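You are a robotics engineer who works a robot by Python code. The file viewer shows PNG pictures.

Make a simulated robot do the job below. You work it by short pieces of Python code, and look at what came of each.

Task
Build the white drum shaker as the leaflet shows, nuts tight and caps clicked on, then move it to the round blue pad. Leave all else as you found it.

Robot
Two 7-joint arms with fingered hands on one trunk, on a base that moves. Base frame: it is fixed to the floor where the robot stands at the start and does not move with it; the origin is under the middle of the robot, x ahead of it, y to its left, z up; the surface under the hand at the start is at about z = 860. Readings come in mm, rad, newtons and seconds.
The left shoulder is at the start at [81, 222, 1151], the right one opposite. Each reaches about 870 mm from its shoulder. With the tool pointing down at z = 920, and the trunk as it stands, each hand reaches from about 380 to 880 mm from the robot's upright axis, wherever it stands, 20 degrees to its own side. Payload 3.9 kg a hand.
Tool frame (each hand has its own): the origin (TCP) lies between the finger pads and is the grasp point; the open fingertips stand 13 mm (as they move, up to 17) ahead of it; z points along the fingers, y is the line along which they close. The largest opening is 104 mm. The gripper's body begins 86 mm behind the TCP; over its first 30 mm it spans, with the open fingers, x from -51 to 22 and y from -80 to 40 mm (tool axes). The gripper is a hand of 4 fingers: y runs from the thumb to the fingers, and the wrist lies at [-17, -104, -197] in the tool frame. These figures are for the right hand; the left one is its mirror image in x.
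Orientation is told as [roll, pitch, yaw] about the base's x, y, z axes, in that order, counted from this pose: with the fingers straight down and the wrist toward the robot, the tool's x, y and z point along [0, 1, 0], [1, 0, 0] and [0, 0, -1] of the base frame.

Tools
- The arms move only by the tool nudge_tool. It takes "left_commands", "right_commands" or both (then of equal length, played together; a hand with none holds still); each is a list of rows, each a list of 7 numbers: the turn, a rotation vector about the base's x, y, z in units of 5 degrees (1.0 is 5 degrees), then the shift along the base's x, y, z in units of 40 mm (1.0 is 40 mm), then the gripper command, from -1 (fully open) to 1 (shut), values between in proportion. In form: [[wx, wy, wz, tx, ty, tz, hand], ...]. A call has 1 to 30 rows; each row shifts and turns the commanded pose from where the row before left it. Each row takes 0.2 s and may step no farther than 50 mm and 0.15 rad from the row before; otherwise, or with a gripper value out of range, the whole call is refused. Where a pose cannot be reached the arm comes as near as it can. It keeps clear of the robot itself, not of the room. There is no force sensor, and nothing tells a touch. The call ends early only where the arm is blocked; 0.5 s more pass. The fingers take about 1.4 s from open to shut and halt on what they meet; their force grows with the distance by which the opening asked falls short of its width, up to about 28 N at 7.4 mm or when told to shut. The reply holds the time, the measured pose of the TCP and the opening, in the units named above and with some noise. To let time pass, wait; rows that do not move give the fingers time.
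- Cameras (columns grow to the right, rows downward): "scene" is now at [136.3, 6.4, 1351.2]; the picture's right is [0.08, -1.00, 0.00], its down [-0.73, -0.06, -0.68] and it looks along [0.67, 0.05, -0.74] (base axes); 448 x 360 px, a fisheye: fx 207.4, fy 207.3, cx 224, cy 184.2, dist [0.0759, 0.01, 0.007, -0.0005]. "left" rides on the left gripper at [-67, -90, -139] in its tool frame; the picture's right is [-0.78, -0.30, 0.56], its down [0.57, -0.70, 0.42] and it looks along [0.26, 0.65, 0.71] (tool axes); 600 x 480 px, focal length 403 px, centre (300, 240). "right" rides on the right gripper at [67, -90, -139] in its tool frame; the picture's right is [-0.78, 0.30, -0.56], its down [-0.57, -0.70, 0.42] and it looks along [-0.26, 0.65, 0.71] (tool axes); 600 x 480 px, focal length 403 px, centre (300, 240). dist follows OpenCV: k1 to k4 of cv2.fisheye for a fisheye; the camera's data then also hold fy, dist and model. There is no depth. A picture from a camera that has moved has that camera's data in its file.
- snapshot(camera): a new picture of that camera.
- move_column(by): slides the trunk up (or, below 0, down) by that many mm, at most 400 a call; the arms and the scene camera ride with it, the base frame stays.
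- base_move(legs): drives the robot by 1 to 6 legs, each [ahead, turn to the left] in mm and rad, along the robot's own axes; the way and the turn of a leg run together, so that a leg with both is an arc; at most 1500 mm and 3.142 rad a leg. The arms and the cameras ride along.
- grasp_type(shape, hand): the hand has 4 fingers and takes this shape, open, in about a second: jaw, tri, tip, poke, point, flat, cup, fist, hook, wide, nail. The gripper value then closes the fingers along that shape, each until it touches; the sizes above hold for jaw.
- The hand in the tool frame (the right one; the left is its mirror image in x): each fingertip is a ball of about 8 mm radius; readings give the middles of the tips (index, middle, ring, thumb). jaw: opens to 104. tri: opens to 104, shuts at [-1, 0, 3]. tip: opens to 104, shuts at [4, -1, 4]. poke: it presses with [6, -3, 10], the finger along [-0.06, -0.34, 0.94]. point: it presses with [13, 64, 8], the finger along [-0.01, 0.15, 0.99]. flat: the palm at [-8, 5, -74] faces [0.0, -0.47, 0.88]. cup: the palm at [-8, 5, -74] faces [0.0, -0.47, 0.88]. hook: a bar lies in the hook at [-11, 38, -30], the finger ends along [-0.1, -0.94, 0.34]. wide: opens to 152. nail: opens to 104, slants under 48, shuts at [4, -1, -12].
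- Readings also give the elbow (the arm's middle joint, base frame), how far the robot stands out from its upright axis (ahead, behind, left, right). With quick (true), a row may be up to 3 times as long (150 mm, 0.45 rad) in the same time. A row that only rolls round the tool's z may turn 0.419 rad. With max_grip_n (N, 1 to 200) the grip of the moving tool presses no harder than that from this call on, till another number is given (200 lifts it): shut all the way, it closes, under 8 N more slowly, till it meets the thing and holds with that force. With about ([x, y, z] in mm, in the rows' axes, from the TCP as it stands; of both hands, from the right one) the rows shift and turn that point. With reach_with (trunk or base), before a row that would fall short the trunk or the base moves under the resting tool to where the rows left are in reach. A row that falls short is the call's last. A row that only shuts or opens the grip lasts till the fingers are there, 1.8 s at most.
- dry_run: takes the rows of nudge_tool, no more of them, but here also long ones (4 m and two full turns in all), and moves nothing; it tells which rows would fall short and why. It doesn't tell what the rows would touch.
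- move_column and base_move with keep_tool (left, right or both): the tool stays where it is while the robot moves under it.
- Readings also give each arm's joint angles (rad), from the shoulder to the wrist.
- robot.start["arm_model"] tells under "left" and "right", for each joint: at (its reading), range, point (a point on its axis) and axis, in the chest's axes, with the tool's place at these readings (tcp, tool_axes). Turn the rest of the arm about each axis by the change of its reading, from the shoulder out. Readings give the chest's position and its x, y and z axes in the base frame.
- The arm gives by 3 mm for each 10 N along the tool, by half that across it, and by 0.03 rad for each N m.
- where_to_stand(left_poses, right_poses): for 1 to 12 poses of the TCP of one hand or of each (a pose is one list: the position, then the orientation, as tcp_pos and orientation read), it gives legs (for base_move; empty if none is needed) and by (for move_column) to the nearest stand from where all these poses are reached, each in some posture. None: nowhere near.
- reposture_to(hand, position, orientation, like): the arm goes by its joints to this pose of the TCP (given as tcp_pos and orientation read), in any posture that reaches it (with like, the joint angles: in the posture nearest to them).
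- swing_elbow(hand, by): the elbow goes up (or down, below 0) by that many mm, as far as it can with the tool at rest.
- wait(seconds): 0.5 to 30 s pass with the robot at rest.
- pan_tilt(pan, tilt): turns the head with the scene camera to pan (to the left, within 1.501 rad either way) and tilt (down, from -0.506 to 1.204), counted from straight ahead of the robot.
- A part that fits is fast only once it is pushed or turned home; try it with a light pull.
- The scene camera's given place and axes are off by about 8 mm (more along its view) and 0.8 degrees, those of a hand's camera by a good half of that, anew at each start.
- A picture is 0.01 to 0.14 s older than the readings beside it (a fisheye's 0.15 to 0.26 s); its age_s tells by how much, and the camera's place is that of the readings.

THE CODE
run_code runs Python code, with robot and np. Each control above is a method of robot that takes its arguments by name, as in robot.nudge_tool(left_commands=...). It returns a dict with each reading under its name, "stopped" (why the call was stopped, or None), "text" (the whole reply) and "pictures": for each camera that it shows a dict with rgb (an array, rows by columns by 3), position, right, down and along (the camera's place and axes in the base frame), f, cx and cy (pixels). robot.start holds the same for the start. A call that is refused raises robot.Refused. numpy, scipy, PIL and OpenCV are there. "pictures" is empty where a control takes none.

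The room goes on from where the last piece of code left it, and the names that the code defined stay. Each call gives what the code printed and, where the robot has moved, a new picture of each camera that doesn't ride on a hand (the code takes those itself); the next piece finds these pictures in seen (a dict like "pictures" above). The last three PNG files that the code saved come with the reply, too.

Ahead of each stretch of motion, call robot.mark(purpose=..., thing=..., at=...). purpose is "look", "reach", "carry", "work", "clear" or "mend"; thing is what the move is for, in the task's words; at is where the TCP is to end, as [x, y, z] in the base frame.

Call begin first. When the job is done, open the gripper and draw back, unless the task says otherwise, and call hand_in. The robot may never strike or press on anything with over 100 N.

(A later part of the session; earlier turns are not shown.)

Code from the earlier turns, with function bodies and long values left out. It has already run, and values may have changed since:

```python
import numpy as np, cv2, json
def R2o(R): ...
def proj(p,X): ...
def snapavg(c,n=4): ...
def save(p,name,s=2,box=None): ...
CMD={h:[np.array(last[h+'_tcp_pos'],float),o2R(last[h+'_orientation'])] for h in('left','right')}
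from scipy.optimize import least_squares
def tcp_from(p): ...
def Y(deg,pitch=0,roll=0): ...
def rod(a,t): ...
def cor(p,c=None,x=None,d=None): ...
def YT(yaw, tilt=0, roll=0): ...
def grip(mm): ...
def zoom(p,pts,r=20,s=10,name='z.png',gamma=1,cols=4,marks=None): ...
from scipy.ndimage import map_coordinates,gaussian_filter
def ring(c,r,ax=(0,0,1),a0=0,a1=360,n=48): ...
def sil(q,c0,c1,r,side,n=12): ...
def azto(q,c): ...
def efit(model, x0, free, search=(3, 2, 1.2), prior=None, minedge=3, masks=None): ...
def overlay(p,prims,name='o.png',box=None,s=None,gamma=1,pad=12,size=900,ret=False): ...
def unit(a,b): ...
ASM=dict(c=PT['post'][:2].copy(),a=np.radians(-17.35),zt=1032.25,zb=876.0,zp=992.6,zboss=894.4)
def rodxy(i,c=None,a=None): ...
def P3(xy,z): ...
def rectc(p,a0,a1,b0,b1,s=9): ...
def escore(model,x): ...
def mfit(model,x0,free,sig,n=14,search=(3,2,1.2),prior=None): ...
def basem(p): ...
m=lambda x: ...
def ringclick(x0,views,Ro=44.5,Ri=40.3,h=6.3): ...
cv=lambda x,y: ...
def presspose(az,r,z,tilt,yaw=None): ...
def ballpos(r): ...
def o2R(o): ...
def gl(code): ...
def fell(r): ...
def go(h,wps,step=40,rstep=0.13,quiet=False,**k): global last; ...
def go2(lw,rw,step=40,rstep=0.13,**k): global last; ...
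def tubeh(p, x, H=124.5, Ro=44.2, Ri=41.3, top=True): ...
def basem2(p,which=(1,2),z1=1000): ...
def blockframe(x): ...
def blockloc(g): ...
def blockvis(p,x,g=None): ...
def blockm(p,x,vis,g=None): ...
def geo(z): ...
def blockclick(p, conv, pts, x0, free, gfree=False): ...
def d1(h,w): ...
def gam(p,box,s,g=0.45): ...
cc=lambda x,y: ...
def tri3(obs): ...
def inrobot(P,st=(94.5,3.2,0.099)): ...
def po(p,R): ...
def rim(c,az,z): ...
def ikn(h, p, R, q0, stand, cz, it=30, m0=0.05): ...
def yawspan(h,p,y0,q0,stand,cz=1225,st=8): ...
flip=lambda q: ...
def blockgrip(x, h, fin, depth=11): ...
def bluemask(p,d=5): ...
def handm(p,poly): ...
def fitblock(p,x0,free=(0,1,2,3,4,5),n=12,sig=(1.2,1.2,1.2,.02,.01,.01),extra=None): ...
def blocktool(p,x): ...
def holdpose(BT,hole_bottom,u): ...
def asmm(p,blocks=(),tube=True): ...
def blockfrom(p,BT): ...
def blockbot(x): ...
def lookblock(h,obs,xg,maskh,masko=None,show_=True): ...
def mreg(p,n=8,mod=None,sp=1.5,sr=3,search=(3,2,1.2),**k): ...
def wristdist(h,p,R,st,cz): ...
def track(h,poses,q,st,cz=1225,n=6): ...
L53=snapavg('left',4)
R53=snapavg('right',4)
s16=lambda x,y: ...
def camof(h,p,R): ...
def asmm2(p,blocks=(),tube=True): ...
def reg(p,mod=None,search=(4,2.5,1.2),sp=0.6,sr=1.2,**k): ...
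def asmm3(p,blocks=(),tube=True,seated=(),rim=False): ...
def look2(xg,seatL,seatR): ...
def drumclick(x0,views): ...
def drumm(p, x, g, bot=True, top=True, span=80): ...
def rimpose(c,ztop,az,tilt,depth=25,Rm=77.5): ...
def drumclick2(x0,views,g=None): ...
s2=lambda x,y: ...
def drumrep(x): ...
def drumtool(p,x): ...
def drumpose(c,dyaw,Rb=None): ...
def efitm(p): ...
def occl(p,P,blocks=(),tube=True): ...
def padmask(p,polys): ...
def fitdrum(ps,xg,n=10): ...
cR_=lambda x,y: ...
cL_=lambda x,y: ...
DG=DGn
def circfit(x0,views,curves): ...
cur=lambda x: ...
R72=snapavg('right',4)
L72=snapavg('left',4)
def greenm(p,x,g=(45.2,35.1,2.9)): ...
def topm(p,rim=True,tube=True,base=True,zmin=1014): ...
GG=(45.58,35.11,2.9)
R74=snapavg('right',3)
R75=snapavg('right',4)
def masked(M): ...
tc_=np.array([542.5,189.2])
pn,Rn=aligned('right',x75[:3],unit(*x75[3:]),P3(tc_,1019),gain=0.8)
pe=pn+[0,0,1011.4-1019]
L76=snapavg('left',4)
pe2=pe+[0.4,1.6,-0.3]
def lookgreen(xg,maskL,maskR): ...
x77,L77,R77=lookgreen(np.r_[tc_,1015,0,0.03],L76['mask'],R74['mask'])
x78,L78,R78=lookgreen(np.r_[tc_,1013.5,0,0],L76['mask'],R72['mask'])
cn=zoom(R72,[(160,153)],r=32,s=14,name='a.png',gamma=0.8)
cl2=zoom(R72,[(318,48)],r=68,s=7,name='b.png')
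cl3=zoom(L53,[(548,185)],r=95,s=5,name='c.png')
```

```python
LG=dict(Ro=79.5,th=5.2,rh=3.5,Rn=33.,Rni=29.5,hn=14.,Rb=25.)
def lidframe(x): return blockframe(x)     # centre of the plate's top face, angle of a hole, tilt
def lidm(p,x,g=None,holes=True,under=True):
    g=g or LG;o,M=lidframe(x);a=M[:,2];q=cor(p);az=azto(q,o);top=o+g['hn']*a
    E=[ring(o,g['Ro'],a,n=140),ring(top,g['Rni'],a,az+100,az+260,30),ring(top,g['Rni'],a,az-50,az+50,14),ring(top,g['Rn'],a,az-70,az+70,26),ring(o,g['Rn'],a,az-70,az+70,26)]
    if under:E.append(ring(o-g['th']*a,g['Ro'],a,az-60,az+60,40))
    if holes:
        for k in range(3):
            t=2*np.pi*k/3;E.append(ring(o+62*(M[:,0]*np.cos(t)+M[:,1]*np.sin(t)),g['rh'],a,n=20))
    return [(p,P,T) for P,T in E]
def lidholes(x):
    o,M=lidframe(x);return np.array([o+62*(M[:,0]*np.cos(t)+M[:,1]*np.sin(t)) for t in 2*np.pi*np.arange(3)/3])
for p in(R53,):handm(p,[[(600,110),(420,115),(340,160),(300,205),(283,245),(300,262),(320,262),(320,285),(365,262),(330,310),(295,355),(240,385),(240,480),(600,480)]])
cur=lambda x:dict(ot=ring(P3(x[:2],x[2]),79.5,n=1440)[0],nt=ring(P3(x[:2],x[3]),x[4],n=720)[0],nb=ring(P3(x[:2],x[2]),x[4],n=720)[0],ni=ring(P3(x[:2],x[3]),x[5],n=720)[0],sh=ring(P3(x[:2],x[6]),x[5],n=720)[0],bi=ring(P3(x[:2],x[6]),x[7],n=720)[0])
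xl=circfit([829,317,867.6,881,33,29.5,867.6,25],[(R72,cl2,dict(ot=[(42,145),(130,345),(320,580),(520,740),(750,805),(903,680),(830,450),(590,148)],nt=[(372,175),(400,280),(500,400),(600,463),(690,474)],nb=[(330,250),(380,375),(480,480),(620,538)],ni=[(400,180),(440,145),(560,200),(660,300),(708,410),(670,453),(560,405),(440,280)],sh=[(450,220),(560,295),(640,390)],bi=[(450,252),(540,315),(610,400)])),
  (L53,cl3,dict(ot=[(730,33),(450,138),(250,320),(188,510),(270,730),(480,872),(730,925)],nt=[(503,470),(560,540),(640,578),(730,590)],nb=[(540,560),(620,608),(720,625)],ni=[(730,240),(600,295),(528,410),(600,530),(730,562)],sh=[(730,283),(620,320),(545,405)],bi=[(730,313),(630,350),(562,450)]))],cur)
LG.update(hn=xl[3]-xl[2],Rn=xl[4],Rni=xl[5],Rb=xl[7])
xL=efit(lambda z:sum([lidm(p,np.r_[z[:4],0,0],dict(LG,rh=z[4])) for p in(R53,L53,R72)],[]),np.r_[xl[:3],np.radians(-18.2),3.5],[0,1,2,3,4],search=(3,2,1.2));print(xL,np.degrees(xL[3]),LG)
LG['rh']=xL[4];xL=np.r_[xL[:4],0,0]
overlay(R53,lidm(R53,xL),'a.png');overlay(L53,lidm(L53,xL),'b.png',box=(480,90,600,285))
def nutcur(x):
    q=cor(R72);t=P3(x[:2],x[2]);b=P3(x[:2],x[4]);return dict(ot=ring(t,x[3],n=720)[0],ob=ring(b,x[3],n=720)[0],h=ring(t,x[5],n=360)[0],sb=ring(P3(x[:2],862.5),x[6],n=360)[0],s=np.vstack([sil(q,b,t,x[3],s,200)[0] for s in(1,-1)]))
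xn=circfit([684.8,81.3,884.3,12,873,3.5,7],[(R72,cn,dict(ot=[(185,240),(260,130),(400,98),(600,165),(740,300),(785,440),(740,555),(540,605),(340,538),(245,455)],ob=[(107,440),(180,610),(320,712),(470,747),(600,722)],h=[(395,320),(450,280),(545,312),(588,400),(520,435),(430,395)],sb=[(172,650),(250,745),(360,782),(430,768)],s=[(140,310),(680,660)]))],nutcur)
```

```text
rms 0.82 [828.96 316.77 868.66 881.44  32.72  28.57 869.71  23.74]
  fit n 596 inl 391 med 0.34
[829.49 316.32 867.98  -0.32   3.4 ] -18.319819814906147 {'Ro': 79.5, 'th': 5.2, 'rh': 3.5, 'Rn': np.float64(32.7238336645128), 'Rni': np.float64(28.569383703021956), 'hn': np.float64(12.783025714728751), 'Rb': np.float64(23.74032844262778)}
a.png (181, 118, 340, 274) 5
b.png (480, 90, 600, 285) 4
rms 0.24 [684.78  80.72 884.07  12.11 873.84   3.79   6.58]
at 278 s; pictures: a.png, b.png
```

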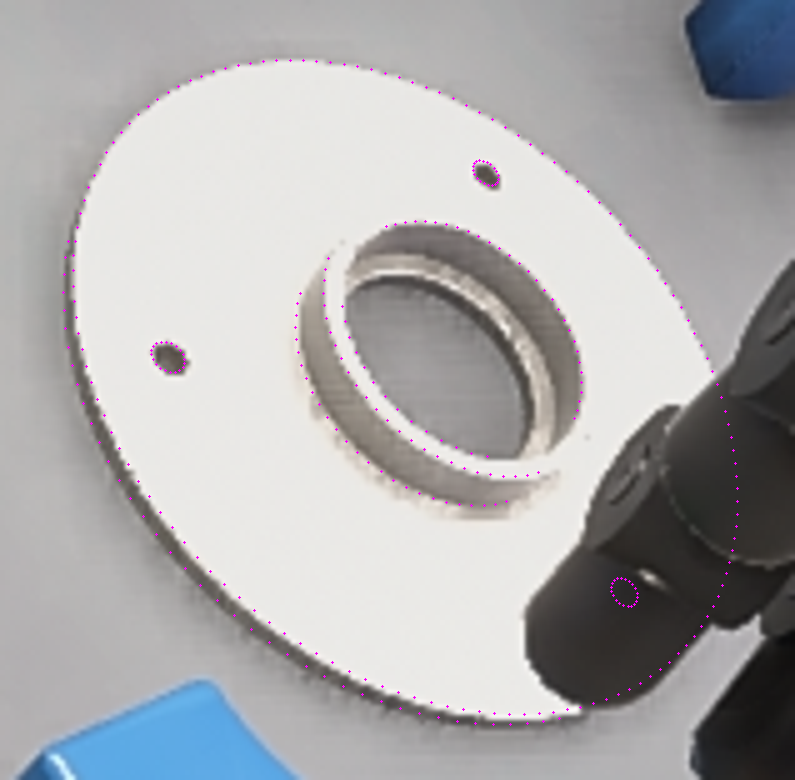

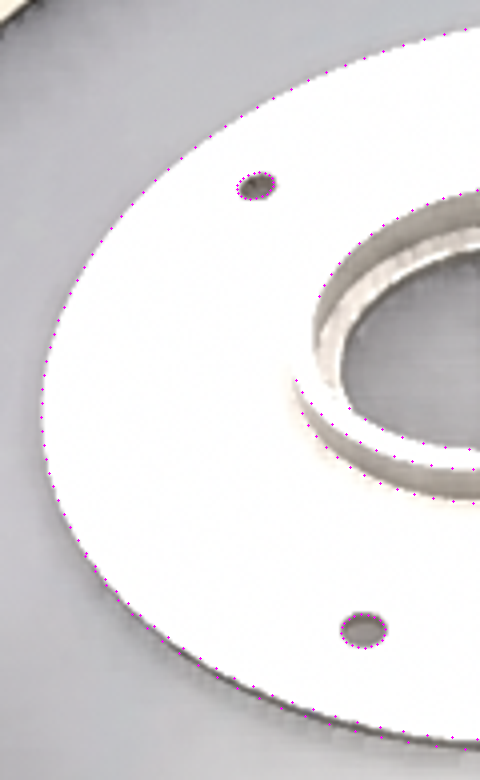

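```python
NG=dict(R=12.1,hh=10.2,H=21.5,rs=6.6,rh=3.7)
N1=np.array([684.8,80.8]);RL=YT(8,0.8);RN=Y(100)
hvL=P3(xL[:2],930)+RL@np.array([-4,-14,0]);hvN=P3(N1,925)+RN@np.array([0,-12,0])
lw=[((765,318,1030),YT(-55,5),grip(84),25),(hvL,RL,grip(84),20)]
rw=[((610,135,1058),Y(82),grip(44),22),((675,75,1020),Y(96),grip(44),22),(hvN,RN,grip(44),14)]
t=go2(lw,rw,dry=True);print(t);assert t.startswith('every')
robot.mark(purpose='reach',thing='lid and thumb nut',at=[float(v) for v in P3(xL[:2],879.5)])
r=go2(lw,rw,max_grip_n=14)
L79=snapavg('left',4);R79=snapavg('right',4);save(L79,'a.png',1.6);save(R79,'b.png',1.6)
```

```text
every row is in reach
left fingertips at the last pose, as now bent (base frame): [[864.0, 307.0, 927.0], [861.0, 329.0, 927.0], [803.0, 340.0, 984.0], [767.0, 305.0, 927.0]]
right fingertips at the last pose, as now bent (base frame): [[665.0, 120.0, 919.0], [687.0, 128.0, 919.0], [717.0, 67.0, 977.0], [697.0, 11.0, 922.0]]
left pos [814.4 311.  930.3] ori [0.003, -0.015, 0.138] open 83.5 err [-1.79  0.59  0.5 ] rerr 0.004
right pos [688.2  68.7 923.4] ori [-0.004, 0.0, 1.748] open 43.0 err [ 1.32 -0.28 -1.6 ] rerr 0.005
at 283 s; pictures: scene, a.png, b.png
```

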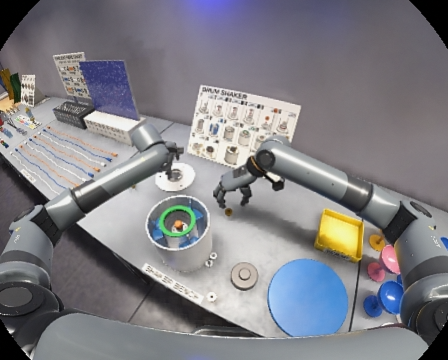

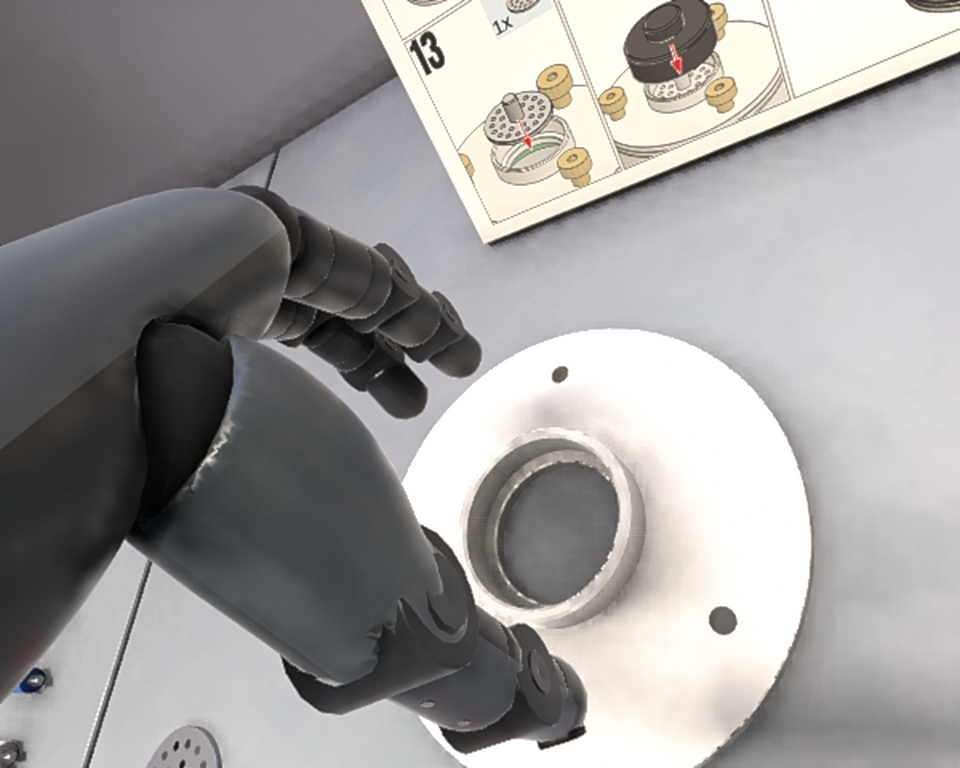

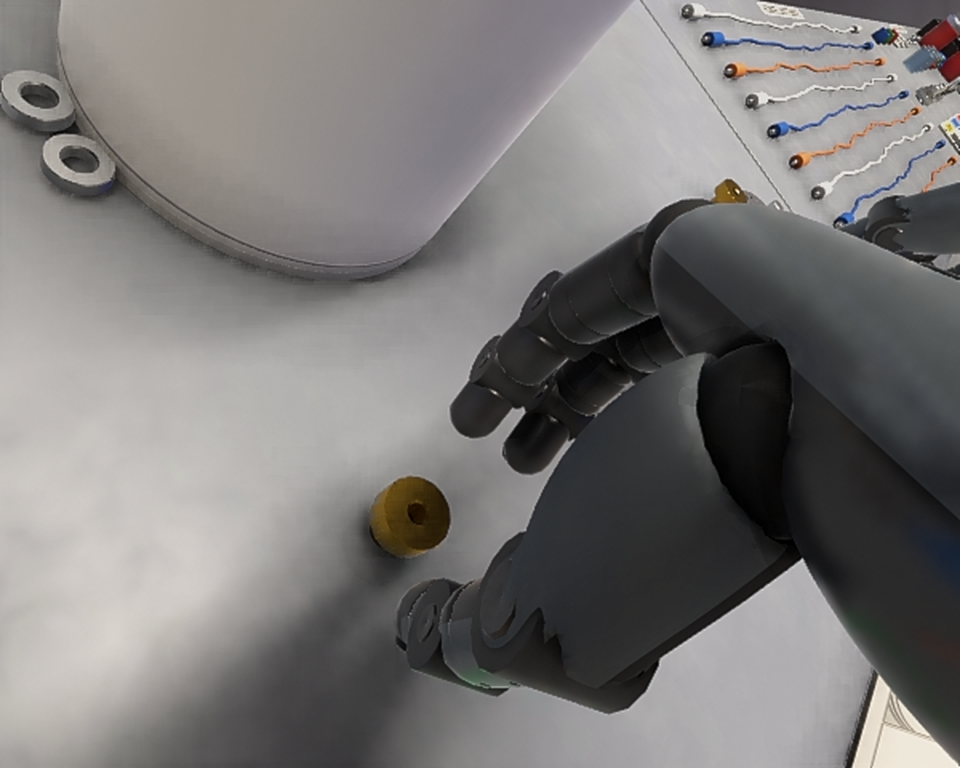

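```python
def nutm(p,x,stem=False,bottom=True):
    q=cor(p);a=unit(x[3],x[4]);t=np.array(x[:3]);b=t-NG['hh']*a;az=azto(q,t)
    o=[(p,*ring(t,NG['R'],a,az+95,az+265,30)),(p,*ring(t,NG['rh']-.2,a,n=20)),(p,*ring(b,NG['R'],a,az-85,az+85,30))]+[(p,*sil(q,b,t,NG['R'],s,6)) for s in(1,-1)]
    o.append((p,*ring(t,NG['R']-.2,a,az-80,az+80,16)))
    if stem:
        f=t-NG['H']*a;o.append((p,*ring(f,NG['rs'],a,az-80,az+80,16)));o+=[(p,*sil(q,f,f+stem*a,NG['rs'],s,6)) for s in(1,-1)]
    return o
handm(L79,[[(0,110),(180,115),(260,175),(302,215),(302,240),(268,262),(240,262),(262,325),(285,345),(300,385),(340,390),(368,430),(368,480),(0,480)]])
xL=mfit(lambda z:lidm(L79,z),xL,[0,1,3],[1.5,1.5,.01],n=8);print(xL[:3],np.degrees(xL[3]))
xN=mfit(lambda z:nutm(R79,z),np.r_[N1,884.1,0,0],[0,1],[1.5,1.5],n=8)
overlay(L79,lidm(L79,xL),'a.png',box=(240,190,520,480),s=3);overlay(R79,nutm(R79,xN),'b.png')
eL=tcp_from(L79)[0]-CMD['left'][0];eR=tcp_from(R79)[0]-CMD['right'][0];print(eL,eR)
```

```text
5119 [828.47 316.04  -0.32]
   5118 [828.51 316.05  -0.32]
   5115 [828.49 316.04  -0.32]
[828.47 316.04 867.98] -18.234012515940297
   1871 [684.78  79.72]
   1871 [684.78  79.72]
   1871 [684.78  79.72]
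a.png (240, 190, 520, 480) 3
b.png (218, 285, 293, 360) 12
[-0.26  1.2   1.69] [ 1.43  0.06 -1.45]
at 283 s; pictures: a.png, b.png
```

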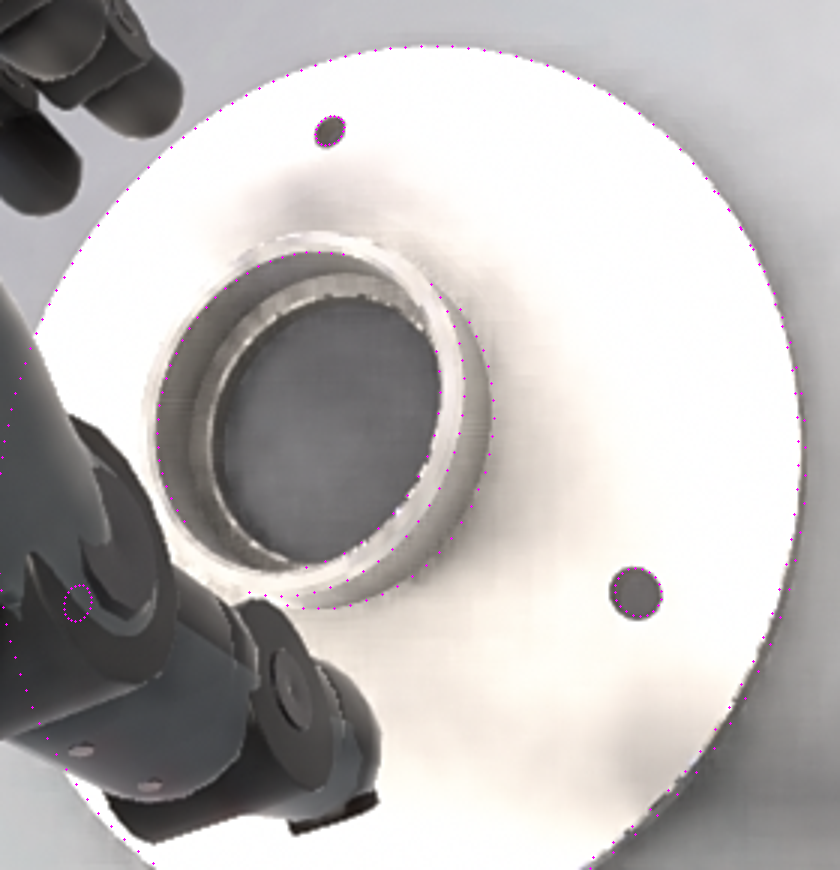

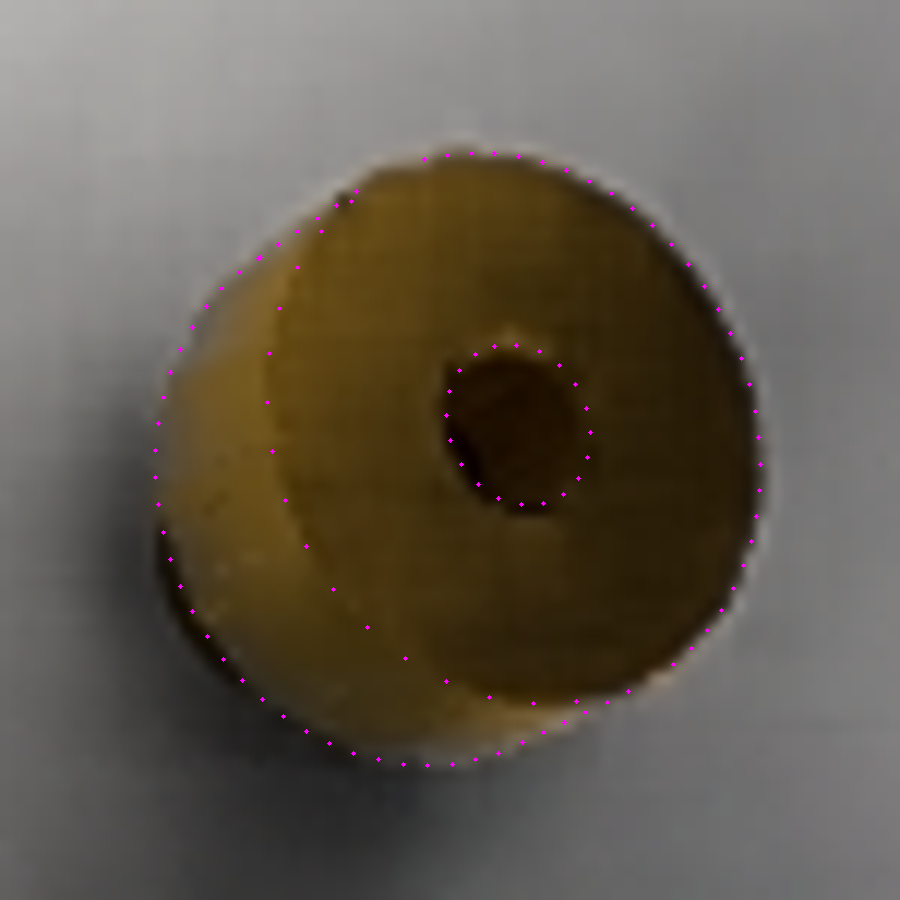

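```python
gL=P3(xL[:2],879)-RL@np.array([0.2,-0.6,0])-[-1,0.8,0.5];gN=P3(xN[:2],883.5)-RN@np.array([-0.6,-0.1,0])-[1.2,0,-1.5]
r=go2([(gL+[0,0,18],RL,grip(84),13),(gL,RL,grip(82),6)],[(gN+[0,0,16],RN,grip(40),10),(gN,RN,grip(34),6)],max_grip_n=14)
L80=snapavg('left',3);R80=snapavg('right',3);L80['mask']=L79['mask']
xL2=mfit(lambda z:lidm(L80,z),xL,[0,1,2,3],[1.5,1.5,1,.01],n=8);t,R=tcp_from(L80);print('lid in tool',R.T@(xL2[:3]-t),r['left_fingertips'])
xN2=mfit(lambda z:nutm(R80,z),xN,[0,1],[1.5,1.5],n=10);t,R=tcp_from(R80);print('nut in tool',R.T@(xN2[:3]-t),r['right_fingertips'])
overlay(L80,lidm(L80,xL2),'a.png',box=(200,170,520,480),s=3);overlay(R80,nutm(R80,xN2),'b.png',pad=40)
```

```text
left pos [829.  315.8 879. ] ori [0.002, -0.015, 0.138] open 81.8 err [-1.1   0.68  0.49] rerr 0.003
right pos [683.1  80.  882.1] ori [-0.002, 0.0, 1.748] open 34.5 err [ 0.13  0.29 -2.9 ] rerr 0.003
   3512 [827.08 316.8  868.63  -0.32]
   3503 [827.09 316.8  868.62  -0.32]
   3503 [827.09 316.8  868.62  -0.32]
lid in tool [-0.4  -1.65 11.01] [[-10.9, 49.3, 4.5], [10.8, 49.3, 3.6], [30.0, -7.9, -53.4], [-0.5, -49.4, 3.5]]
   1554 [685.5   79.53]
   1543 [685.67  79.49]
   1543 [685.7   79.48]
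nut in tool [-0.73  0.22 -0.05] [[8.7, 25.4, 3.8], [-10.6, 24.3, 4.1], [-30.9, -7.5, -53.9], [-0.4, -25.4, 3.0]]
a.png (200, 170, 520, 480) 3
b.png (225, 251, 364, 392) 6
at 285 s; pictures: scene, a.png, b.png
```

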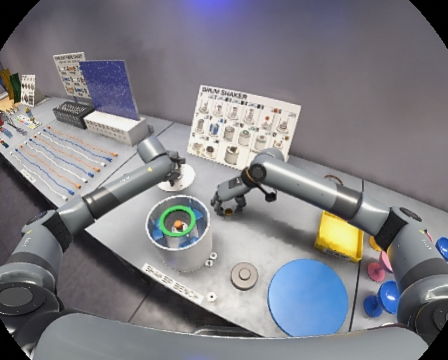

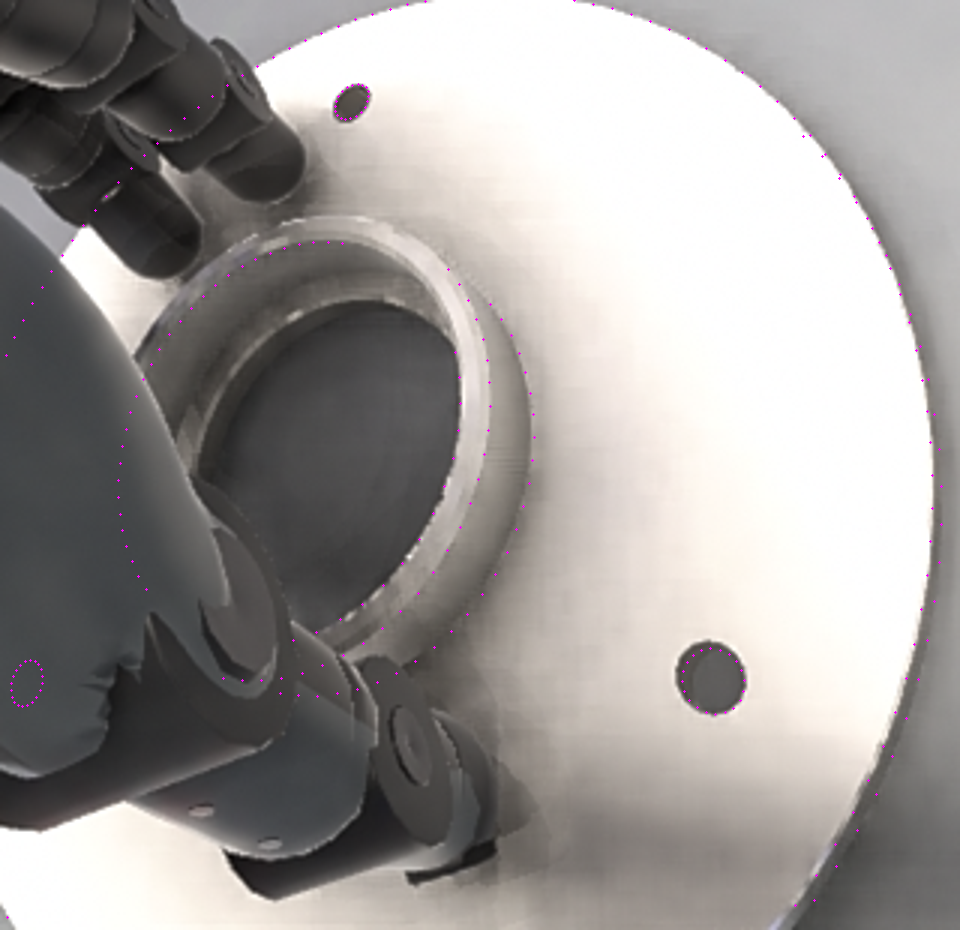

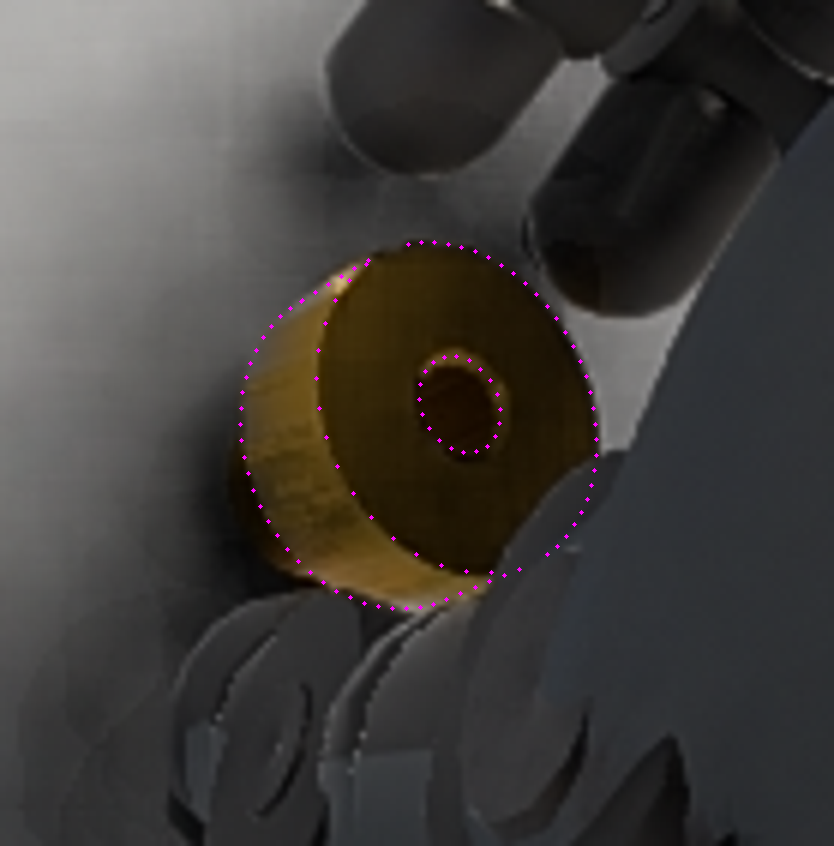

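```python
r=go2([(None,None,1)],[(None,None,1)],max_grip_n=11);print(r['left_fingertips'],r['right_fingertips'])
robot.mark(purpose='carry',thing='lid',at=[float(v) for v in P3(ASM['c'],1030)])
r=go2([(gL+[0,0,8],RL,1,8),(gL+[-3,0,36],RL,1,14)],[(gN+[0,0,8],RN,1,8),(gN+[0,-2,36],RN,1,14)],max_grip_n=11);print(r['left_fingertips'],r['right_fingertips'])
L81=snapavg('left',3);R81=snapavg('right',3)
handm(L81,[[(0,110),(180,115),(260,175),(312,225),(312,255),(275,275),(250,280),(268,330),(290,350),(310,375),(345,380),(360,420),(350,480),(0,480)]])
t,R=tcp_from(L81);xL3=mfit(lambda z:lidm(L81,z),np.r_[t+R@np.array([0,-1,11]),xL[3],0,0],[0,1,2,3,4,5],[1.5,1.5,1,.01,.01,.01],n=14);LT=blocktool(L81,xL3);print('lid in tool',LT[0],np.degrees(xL3[3:]))
t,R=tcp_from(R81);xN3=mfit(lambda z:nutm(R81,z),np.r_[t+R@np.array([-.7,0,0]),0,0],[0,1,2,3,4],[1,1,1,.02,.02],n=14);print('nut in tool',R.T@(xN3[:3]-t),np.degrees(xN3[3:]))
overlay(L81,lidm(L81,xL3),'a.png',box=(200,150,540,480),s=3);overlay(R81,nutm(R81,xN3),'b.png',pad=40)
```

```text
left pos [827.5 314.9 879.8] ori [0.004, -0.012, 0.138] open 59.1 err [-2.6  -0.22  1.29] rerr 0.005
right pos [683.   79.9 882.3] ori [-0.004, 0.0, 1.748] open 18.8 err [ 0.03  0.19 -2.7 ] rerr 0.005
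[[-9.9, 37.0, 3.8], [11.1, 37.5, 4.2], [30.1, -7.2, -58.7], [0.0, -38.5, 1.9]] [[7.5, 14.6, 3.8], [-11.1, 16.1, 4.4], [-30.0, -7.0, -58.9], [-0.1, -17.8, 2.6]]
left pos [825.4 315.9 915.1] ori [0.005, -0.016, 0.137] open 58.7 err [-1.7   0.78  0.59] rerr 0.006
right pos [682.1  78.1 918.2] ori [-0.004, 0.0, 1.748] open 17.9 err [-0.87  0.39 -2.8 ] rerr 0.005
[[-9.9, 37.0, 3.8], [11.1, 37.5, 4.2], [30.2, -4.9, -63.8], [-0.2, -37.8, 3.2]] [[7.5, 14.6, 3.8], [-11.1, 16.1, 4.4], [-29.7, -4.9, -63.8], [0.8, -17.6, 3.9]]
   3586 [825.17 317.25 904.33  -0.32   0.    -0.02]
   3568 [825.03 317.26 904.35  -0.32   0.    -0.02]
   3568 [825.04 317.26 904.37  -0.32   0.    -0.02]
lid in tool [-0.19 -1.14 11.55] [-18.14   0.26  -1.29]
   924 [686.24  81.48 914.74   0.03   0.02]
   923 [686.13  81.46 915.07   0.06  -0.05]
   916 [686.14  83.32 914.16  -0.02   0.07]
nut in tool [-3.54  2.33  5.09] [1.52 1.3 ]
a.png (200, 150, 540, 480) 3
b.png (225, 254, 363, 394) 6
at 288 s; pictures: scene, a.png, b.png
```

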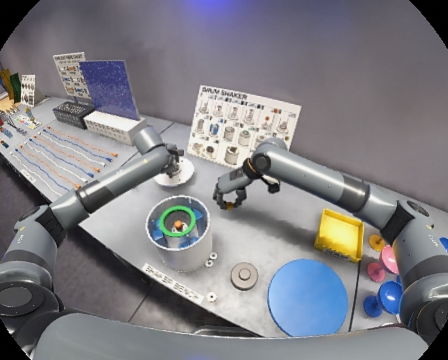

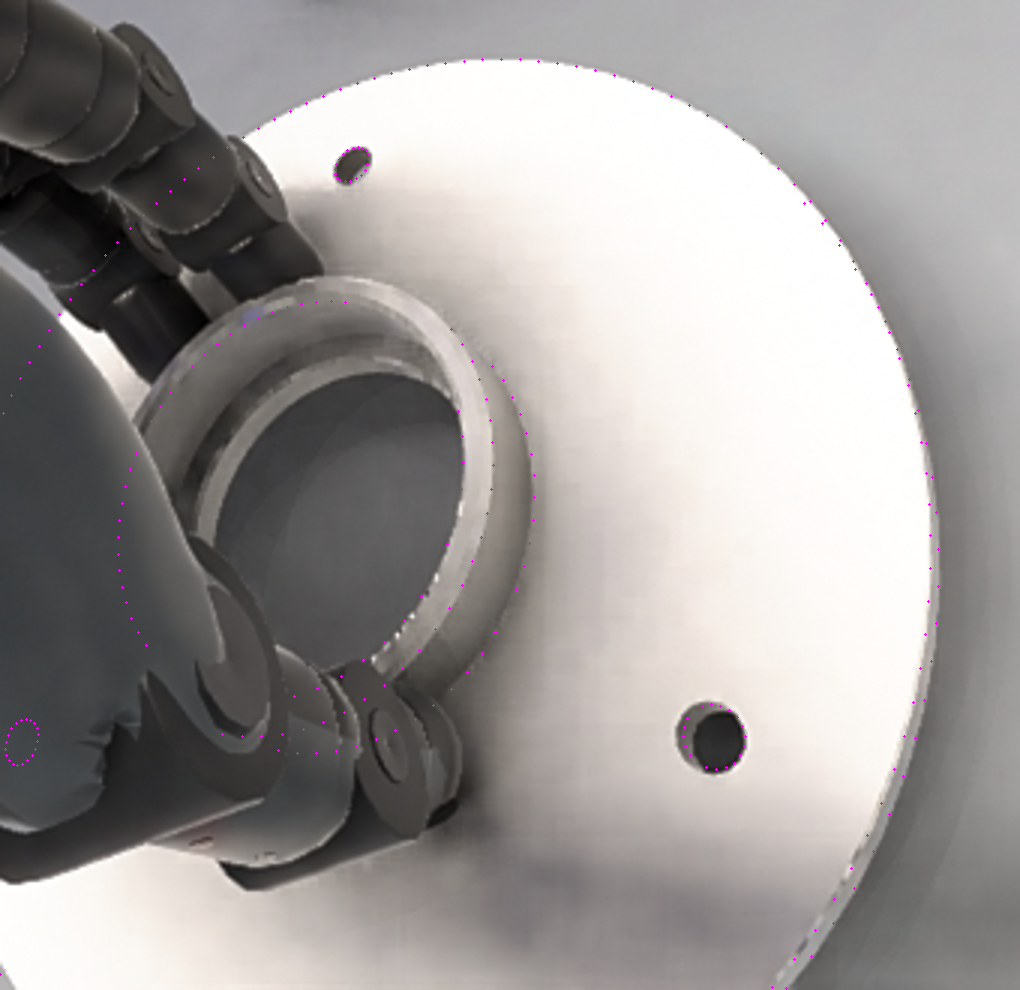

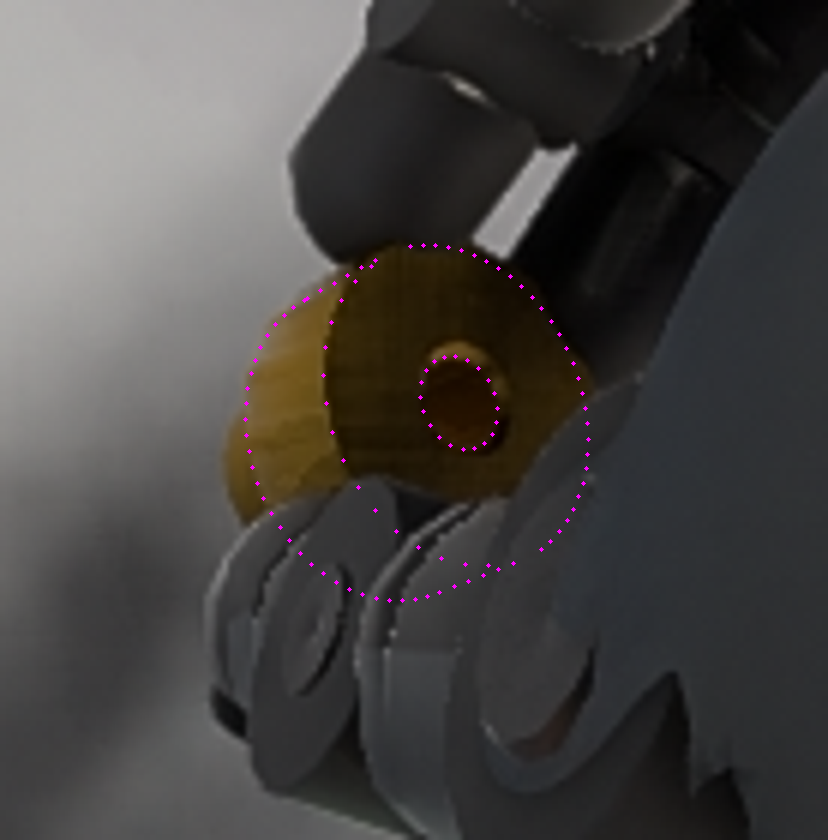

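```python
def lidpose(LT,c,ang):
    R=rod([0,0,1],ang)@LT[1].T;return np.array(c,float)-R@LT[0],R
aC=ASM['a']-2*np.pi/3
pl_,Rl=lidpose(LT,P3(ASM['c'],1044),aC);print(pl_,np.degrees(R2o(Rl)))
obp,obR=np.array([662,48,1085.]),Y(118)
lw=[((800,318,1000),rod([0,0,1],np.radians(100))@Rl,1,35),((725,290,1064),rod([0,0,1],np.radians(65))@Rl,1,35),(pl_+[16,9,6],rod([0,0,1],np.radians(4))@Rl,1,30),(pl_,Rl,1,10)]
rw=[(obp,obR,1,25)]
t=go2(lw,rw,dry=True);print(t);assert t.startswith('every')
r=go2(lw,rw,max_grip_n=11)
L82=snapavg('left',4);R82=snapavg('right',4);S82=snapavg('scene',6);save(L82,'a.png',1.6);save(R82,'b.png',1.6)
```

```text
[ 542.6   188.88 1055.57] [  -0.98   -0.91 -111.39]
every row is in reach
left fingertips at the last pose, as now bent (base frame): [[519.0, 160.0, 1052.0], [538.0, 152.0, 1052.0], [573.0, 184.0, 1119.0], [555.0, 226.0, 1052.0]]
right fingertips at the last pose, as now bent (base frame): [[648.0, 57.0, 1079.0], [664.0, 67.0, 1079.0], [691.0, 57.0, 1147.0], [670.0, 32.0, 1080.0]]
left pos [ 541.2  189.8 1054.9] ori [-0.014, -0.013, -1.943] open 58.7 err [-1.4   0.92 -0.67] rerr 0.004
right pos [ 662.8   47.1 1082.8] ori [-0.006, -0.002, 2.059] open 17.5 err [ 0.8 -0.9 -2.2] rerr 0.006
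at 292 s; pictures: scene, a.png, b.png
```

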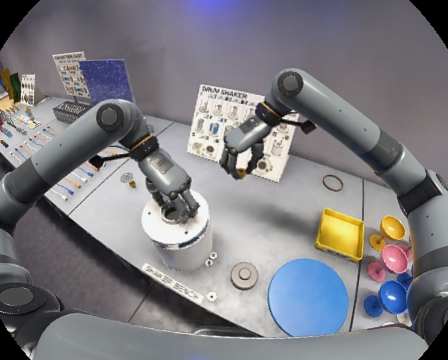

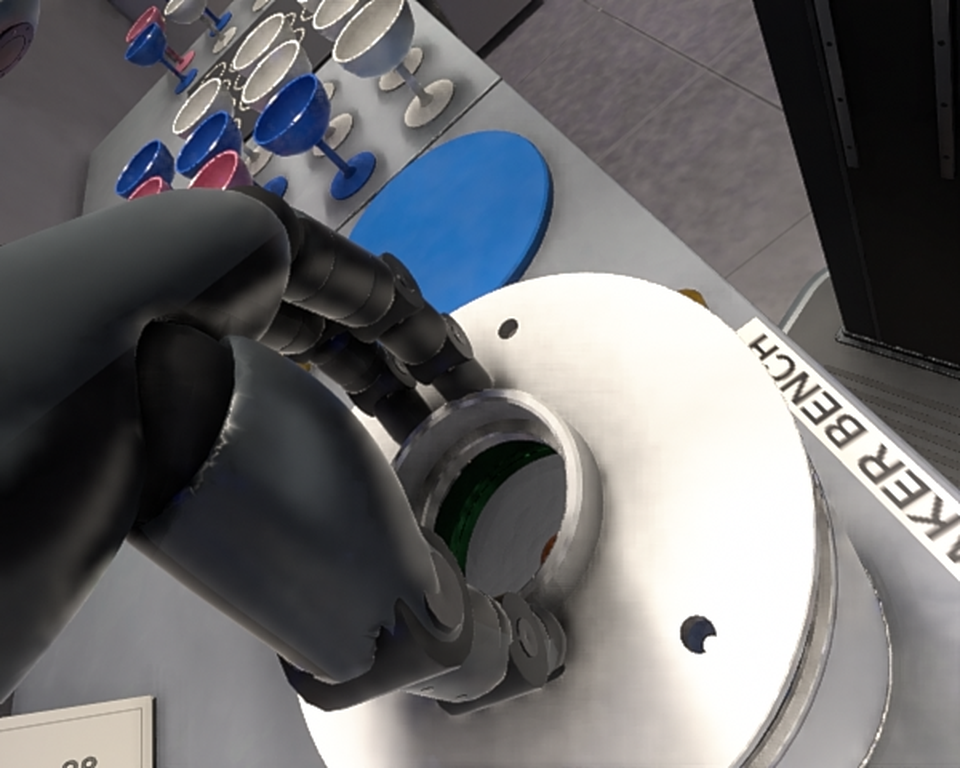

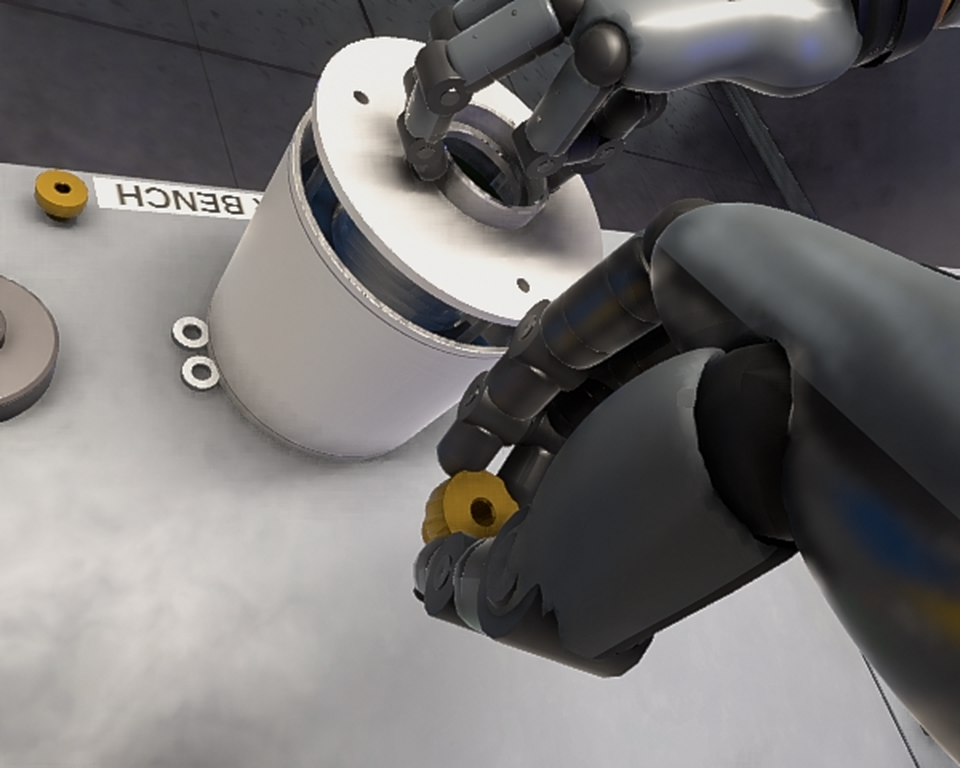

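```python
def jointfit(pics,model,x0,sigx=None,search=(1.5,1.2,1.0),sp=1.0,sr=2.0):
    # model(p,x)->prims ; fits x and each picture's small pose error together
    x=np.array(x0,float);D=[np.array(p.get('dp',np.zeros(6)),float) for p in pics];n=len(x)
    G=[[gaussian_filter(255*(p['rgb'][...,c]/255.)**0.8,0.6) for c in range(3)] for p in pics]
    for rg in search:
        E=[]
        for p,g,d in zip(pics,G,D):
            p['dp']=d;q=cor(p);M=model(p,x);P=np.vstack([m[1] for m in M]);T=np.vstack([m[2] for m in M]);H_,W_=p['rgb'].shape[:2]
            uv=proj(q,P);t=proj(q,P+0.1*T)-uv;t/=np.linalg.norm(t,axis=1)[:,None];nn=np.c_[-t[:,1],t[:,0]]
            s=np.arange(-rg-.5,rg+.51,0.125);pos=uv[:,None,:]+s[None,:,None]*nn[:,None,:]-0.5
            I=np.stack([np.mean([map_coordinates(c,[pos[...,1]+o*t[:,1:2],pos[...,0]+o*t[:,0:1]],order=3,mode='nearest',prefilter=False) for o in(-1,0,1)],0) for c in g],-1)
            gr=np.linalg.norm(I[:,8:]-I[:,:-8],axis=-1)/np.sqrt(3);sc=s[4:-4];j=gr.argmax(1)
            ok=(gr.max(1)>3)&(j>0)&(j<len(sc)-1)&(uv.min(1)>2)&(uv[:,0]<W_-2)&(uv[:,1]<H_-2)
            if 'mask' in p:ok&=~p['mask'][np.clip(uv[:,1].astype(int),0,479),np.clip(uv[:,0].astype(int),0,599)]
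            E.append((uv+sc[j][:,None]*nn,nn,ok))
        def dat(y):
            o=[]
            for i,(p,(e,nn,ok)) in enumerate(zip(pics,E)):
                P=np.vstack([m[1] for m in model(p,y[:n])]);o.append(((proj(cor(p,d=y[n+6*i:n+6*i+6]),P)-e)*nn).sum(1)[ok])
            return np.concatenate(o)
        def f(y):
            r=dat(y);o=[np.sign(r)*0.5*np.sqrt(np.log1p((r/0.5)**2)),y[n:]/np.tile([sp]*3+[sr]*3,len(pics))]
            if sigx is not None:o.append((y[:n]-x0)/sigx)
            return np.concatenate(o)
        y=least_squares(f,np.r_[x,np.concatenate(D)],x_scale='jac',max_nfev=12).x;x=y[:n];D=[y[n+6*i:n+6*i+6] for i in range(len(pics))]
    for p,d in zip(pics,D):p['dp']=d
    r=dat(y);print('  joint n',len(r),'inl',int((np.abs(r)<.5).sum()),[d.round(1).tolist() for d in D]);return x
def topx(p,x):
    # x: rods' centre (2), angle, rod top z, drum centre offset (2), drum top z
    q=cor(p);o=[];c=x[:2];dc=c+x[4:6];az=azto(q,P3(c,0))
    for i in range(3):
        t=x[2]+2*np.pi*i/3;rxy=c+62*np.array([np.cos(t),np.sin(t)])
        for s in(1,-1):o.append((p,*sil(q,P3(rxy,1008),P3(rxy,1030),2.85,s,20)))
        o.append((p,*ring(P3(rxy,x[3]),2.05,n=20)))
    o+=[(p,*ring(P3(dc,x[6]),r_,n=100)) for r_ in(DG[0]+.15,DG[1])]
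    return o
print(np.degrees(ASM['a']),[np.round(rodxy(i),1) for i in range(3)])
xa=jointfit([L72,R75,R77,R78,L78],topx,np.r_[ASM['c'],ASM['a'],1032.3,0,0,1013.6]);print(xa,np.degrees(xa[2]))
```

```text
-17.372208665455055 [array([601.8, 171.4]), array([529. , 250.4]), array([497. , 147.9])]
  joint n 1006 inl 795 [[-0.1, -1.5, -0.2, 2.9, -1.4, -1.5], [0.6, -0.7, 0.6, 0.5, 0.9, 0.6], [0.9, -0.5, 0.7, 0.4, 1.1, 0.7], [0.1, 0.4, 0.4, 0.7, -0.2, -0.7], [0.9, -0.5, 1.4, 1.0, 0.3, 0.1]]
[ 542.32  189.99   -0.3  1034.12    0.06   -0.37 1014.68] -17.44735500387013
at 292 s; pictures: none, as the robot has not moved
```

```python
ASM['c']=np.array([542.4,189.95]);ASM['a']=np.radians(-17.42);ASM['zt']=1033.2;ASM['drum']=np.r_[542.4,189.7,1014.1,0,0]
A_,B_,C_=[rodxy(i) for i in range(3)];aC=ASM['a']-2*np.pi/3
L82['mask']=L81['mask']
handm(R82,[[(600,110),(420,115),(340,165),(320,205),(290,235),(272,280),(258,330),(255,385),(330,480),(600,480)],[(265,0),(245,50),(245,105),(275,120),(320,110),(345,125),(400,100),(430,60),(600,60),(600,0)]])
handm(S82,[[(100,100),(200,160),(203,222),(180,226),(150,205)]])
def lidscene(p,x,rim=True):
    q=cor(p);xd=ASM['drum'];az=azto(q,P3(xd[:2],0));o=lidm(p,x,under=p['cam']!='scene')
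    if p['cam']=='scene':o=o[:1]+o[-3:]
    o+=[(p,*sil(q,P3(xd[:2],878),P3(xd[:2],1005),DG[0],s,24)) for s in(1,-1)] if p['cam']!='left' else []
    o.append((p,*ring(P3(ASM['c'],868.5),79.73,a0=az-(70 if p['cam']!='left' else 50),a1=az+(70 if p['cam']!='left' else 50),n=40)))
    if rim:o.append((p,*ring(xd[:3],DG[0]+.15,a0=az-70,a1=az+70,n=50)))
    if rim and p['cam']!='scene':o.append((p,*ring(xd[:3],DG[1],a0=az-55,a1=az+55,n=40)))
    return o
xg=blockfrom(L82,LT);print(xg)
x82=jointfit([L82,R82,S82],lidscene,xg,search=(3,2,1.5,1.0));print(x82[:3],np.degrees(x82[3:]));print(lidholes(x82)[:,:2]-np.array([C_,A_,B_]))
overlay(L82,lidscene(L82,x82)+[(L82,*ring(P3(B_,ASM['zt']),2.05,n=14))],'a.png',box=(240,160,580,480),s=3);overlay(R82,lidscene(R82,x82),'b.png',box=(100,10,400,300),s=3);overlay(S82,lidscene(S82,x82),'c.png')
```

```text
[ 541.29  190.45 1045.24   -2.4    -0.     -0.  ]
  joint n 676 inl 525 [[-0.3, -0.6, 0.5, -0.2, 1.4, -0.4], [0.8, -0.9, 2.0, -0.9, 0.2, -0.0], [-0.5, 0.5, 0.4, -1.4, -1.1, -0.0]]
[ 541.19  189.74 1044.41] [-137.67    0.48   -0.27]
[[-1.39 -0.02]
 [-1.3  -0.46]
 [-0.95 -0.16]]
a.png (240, 160, 580, 480) 3
b.png (100, 10, 400, 300) 3
c.png (129, 176, 224, 283) 8
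at 292 s; pictures: a.png, b.png, c.png
```

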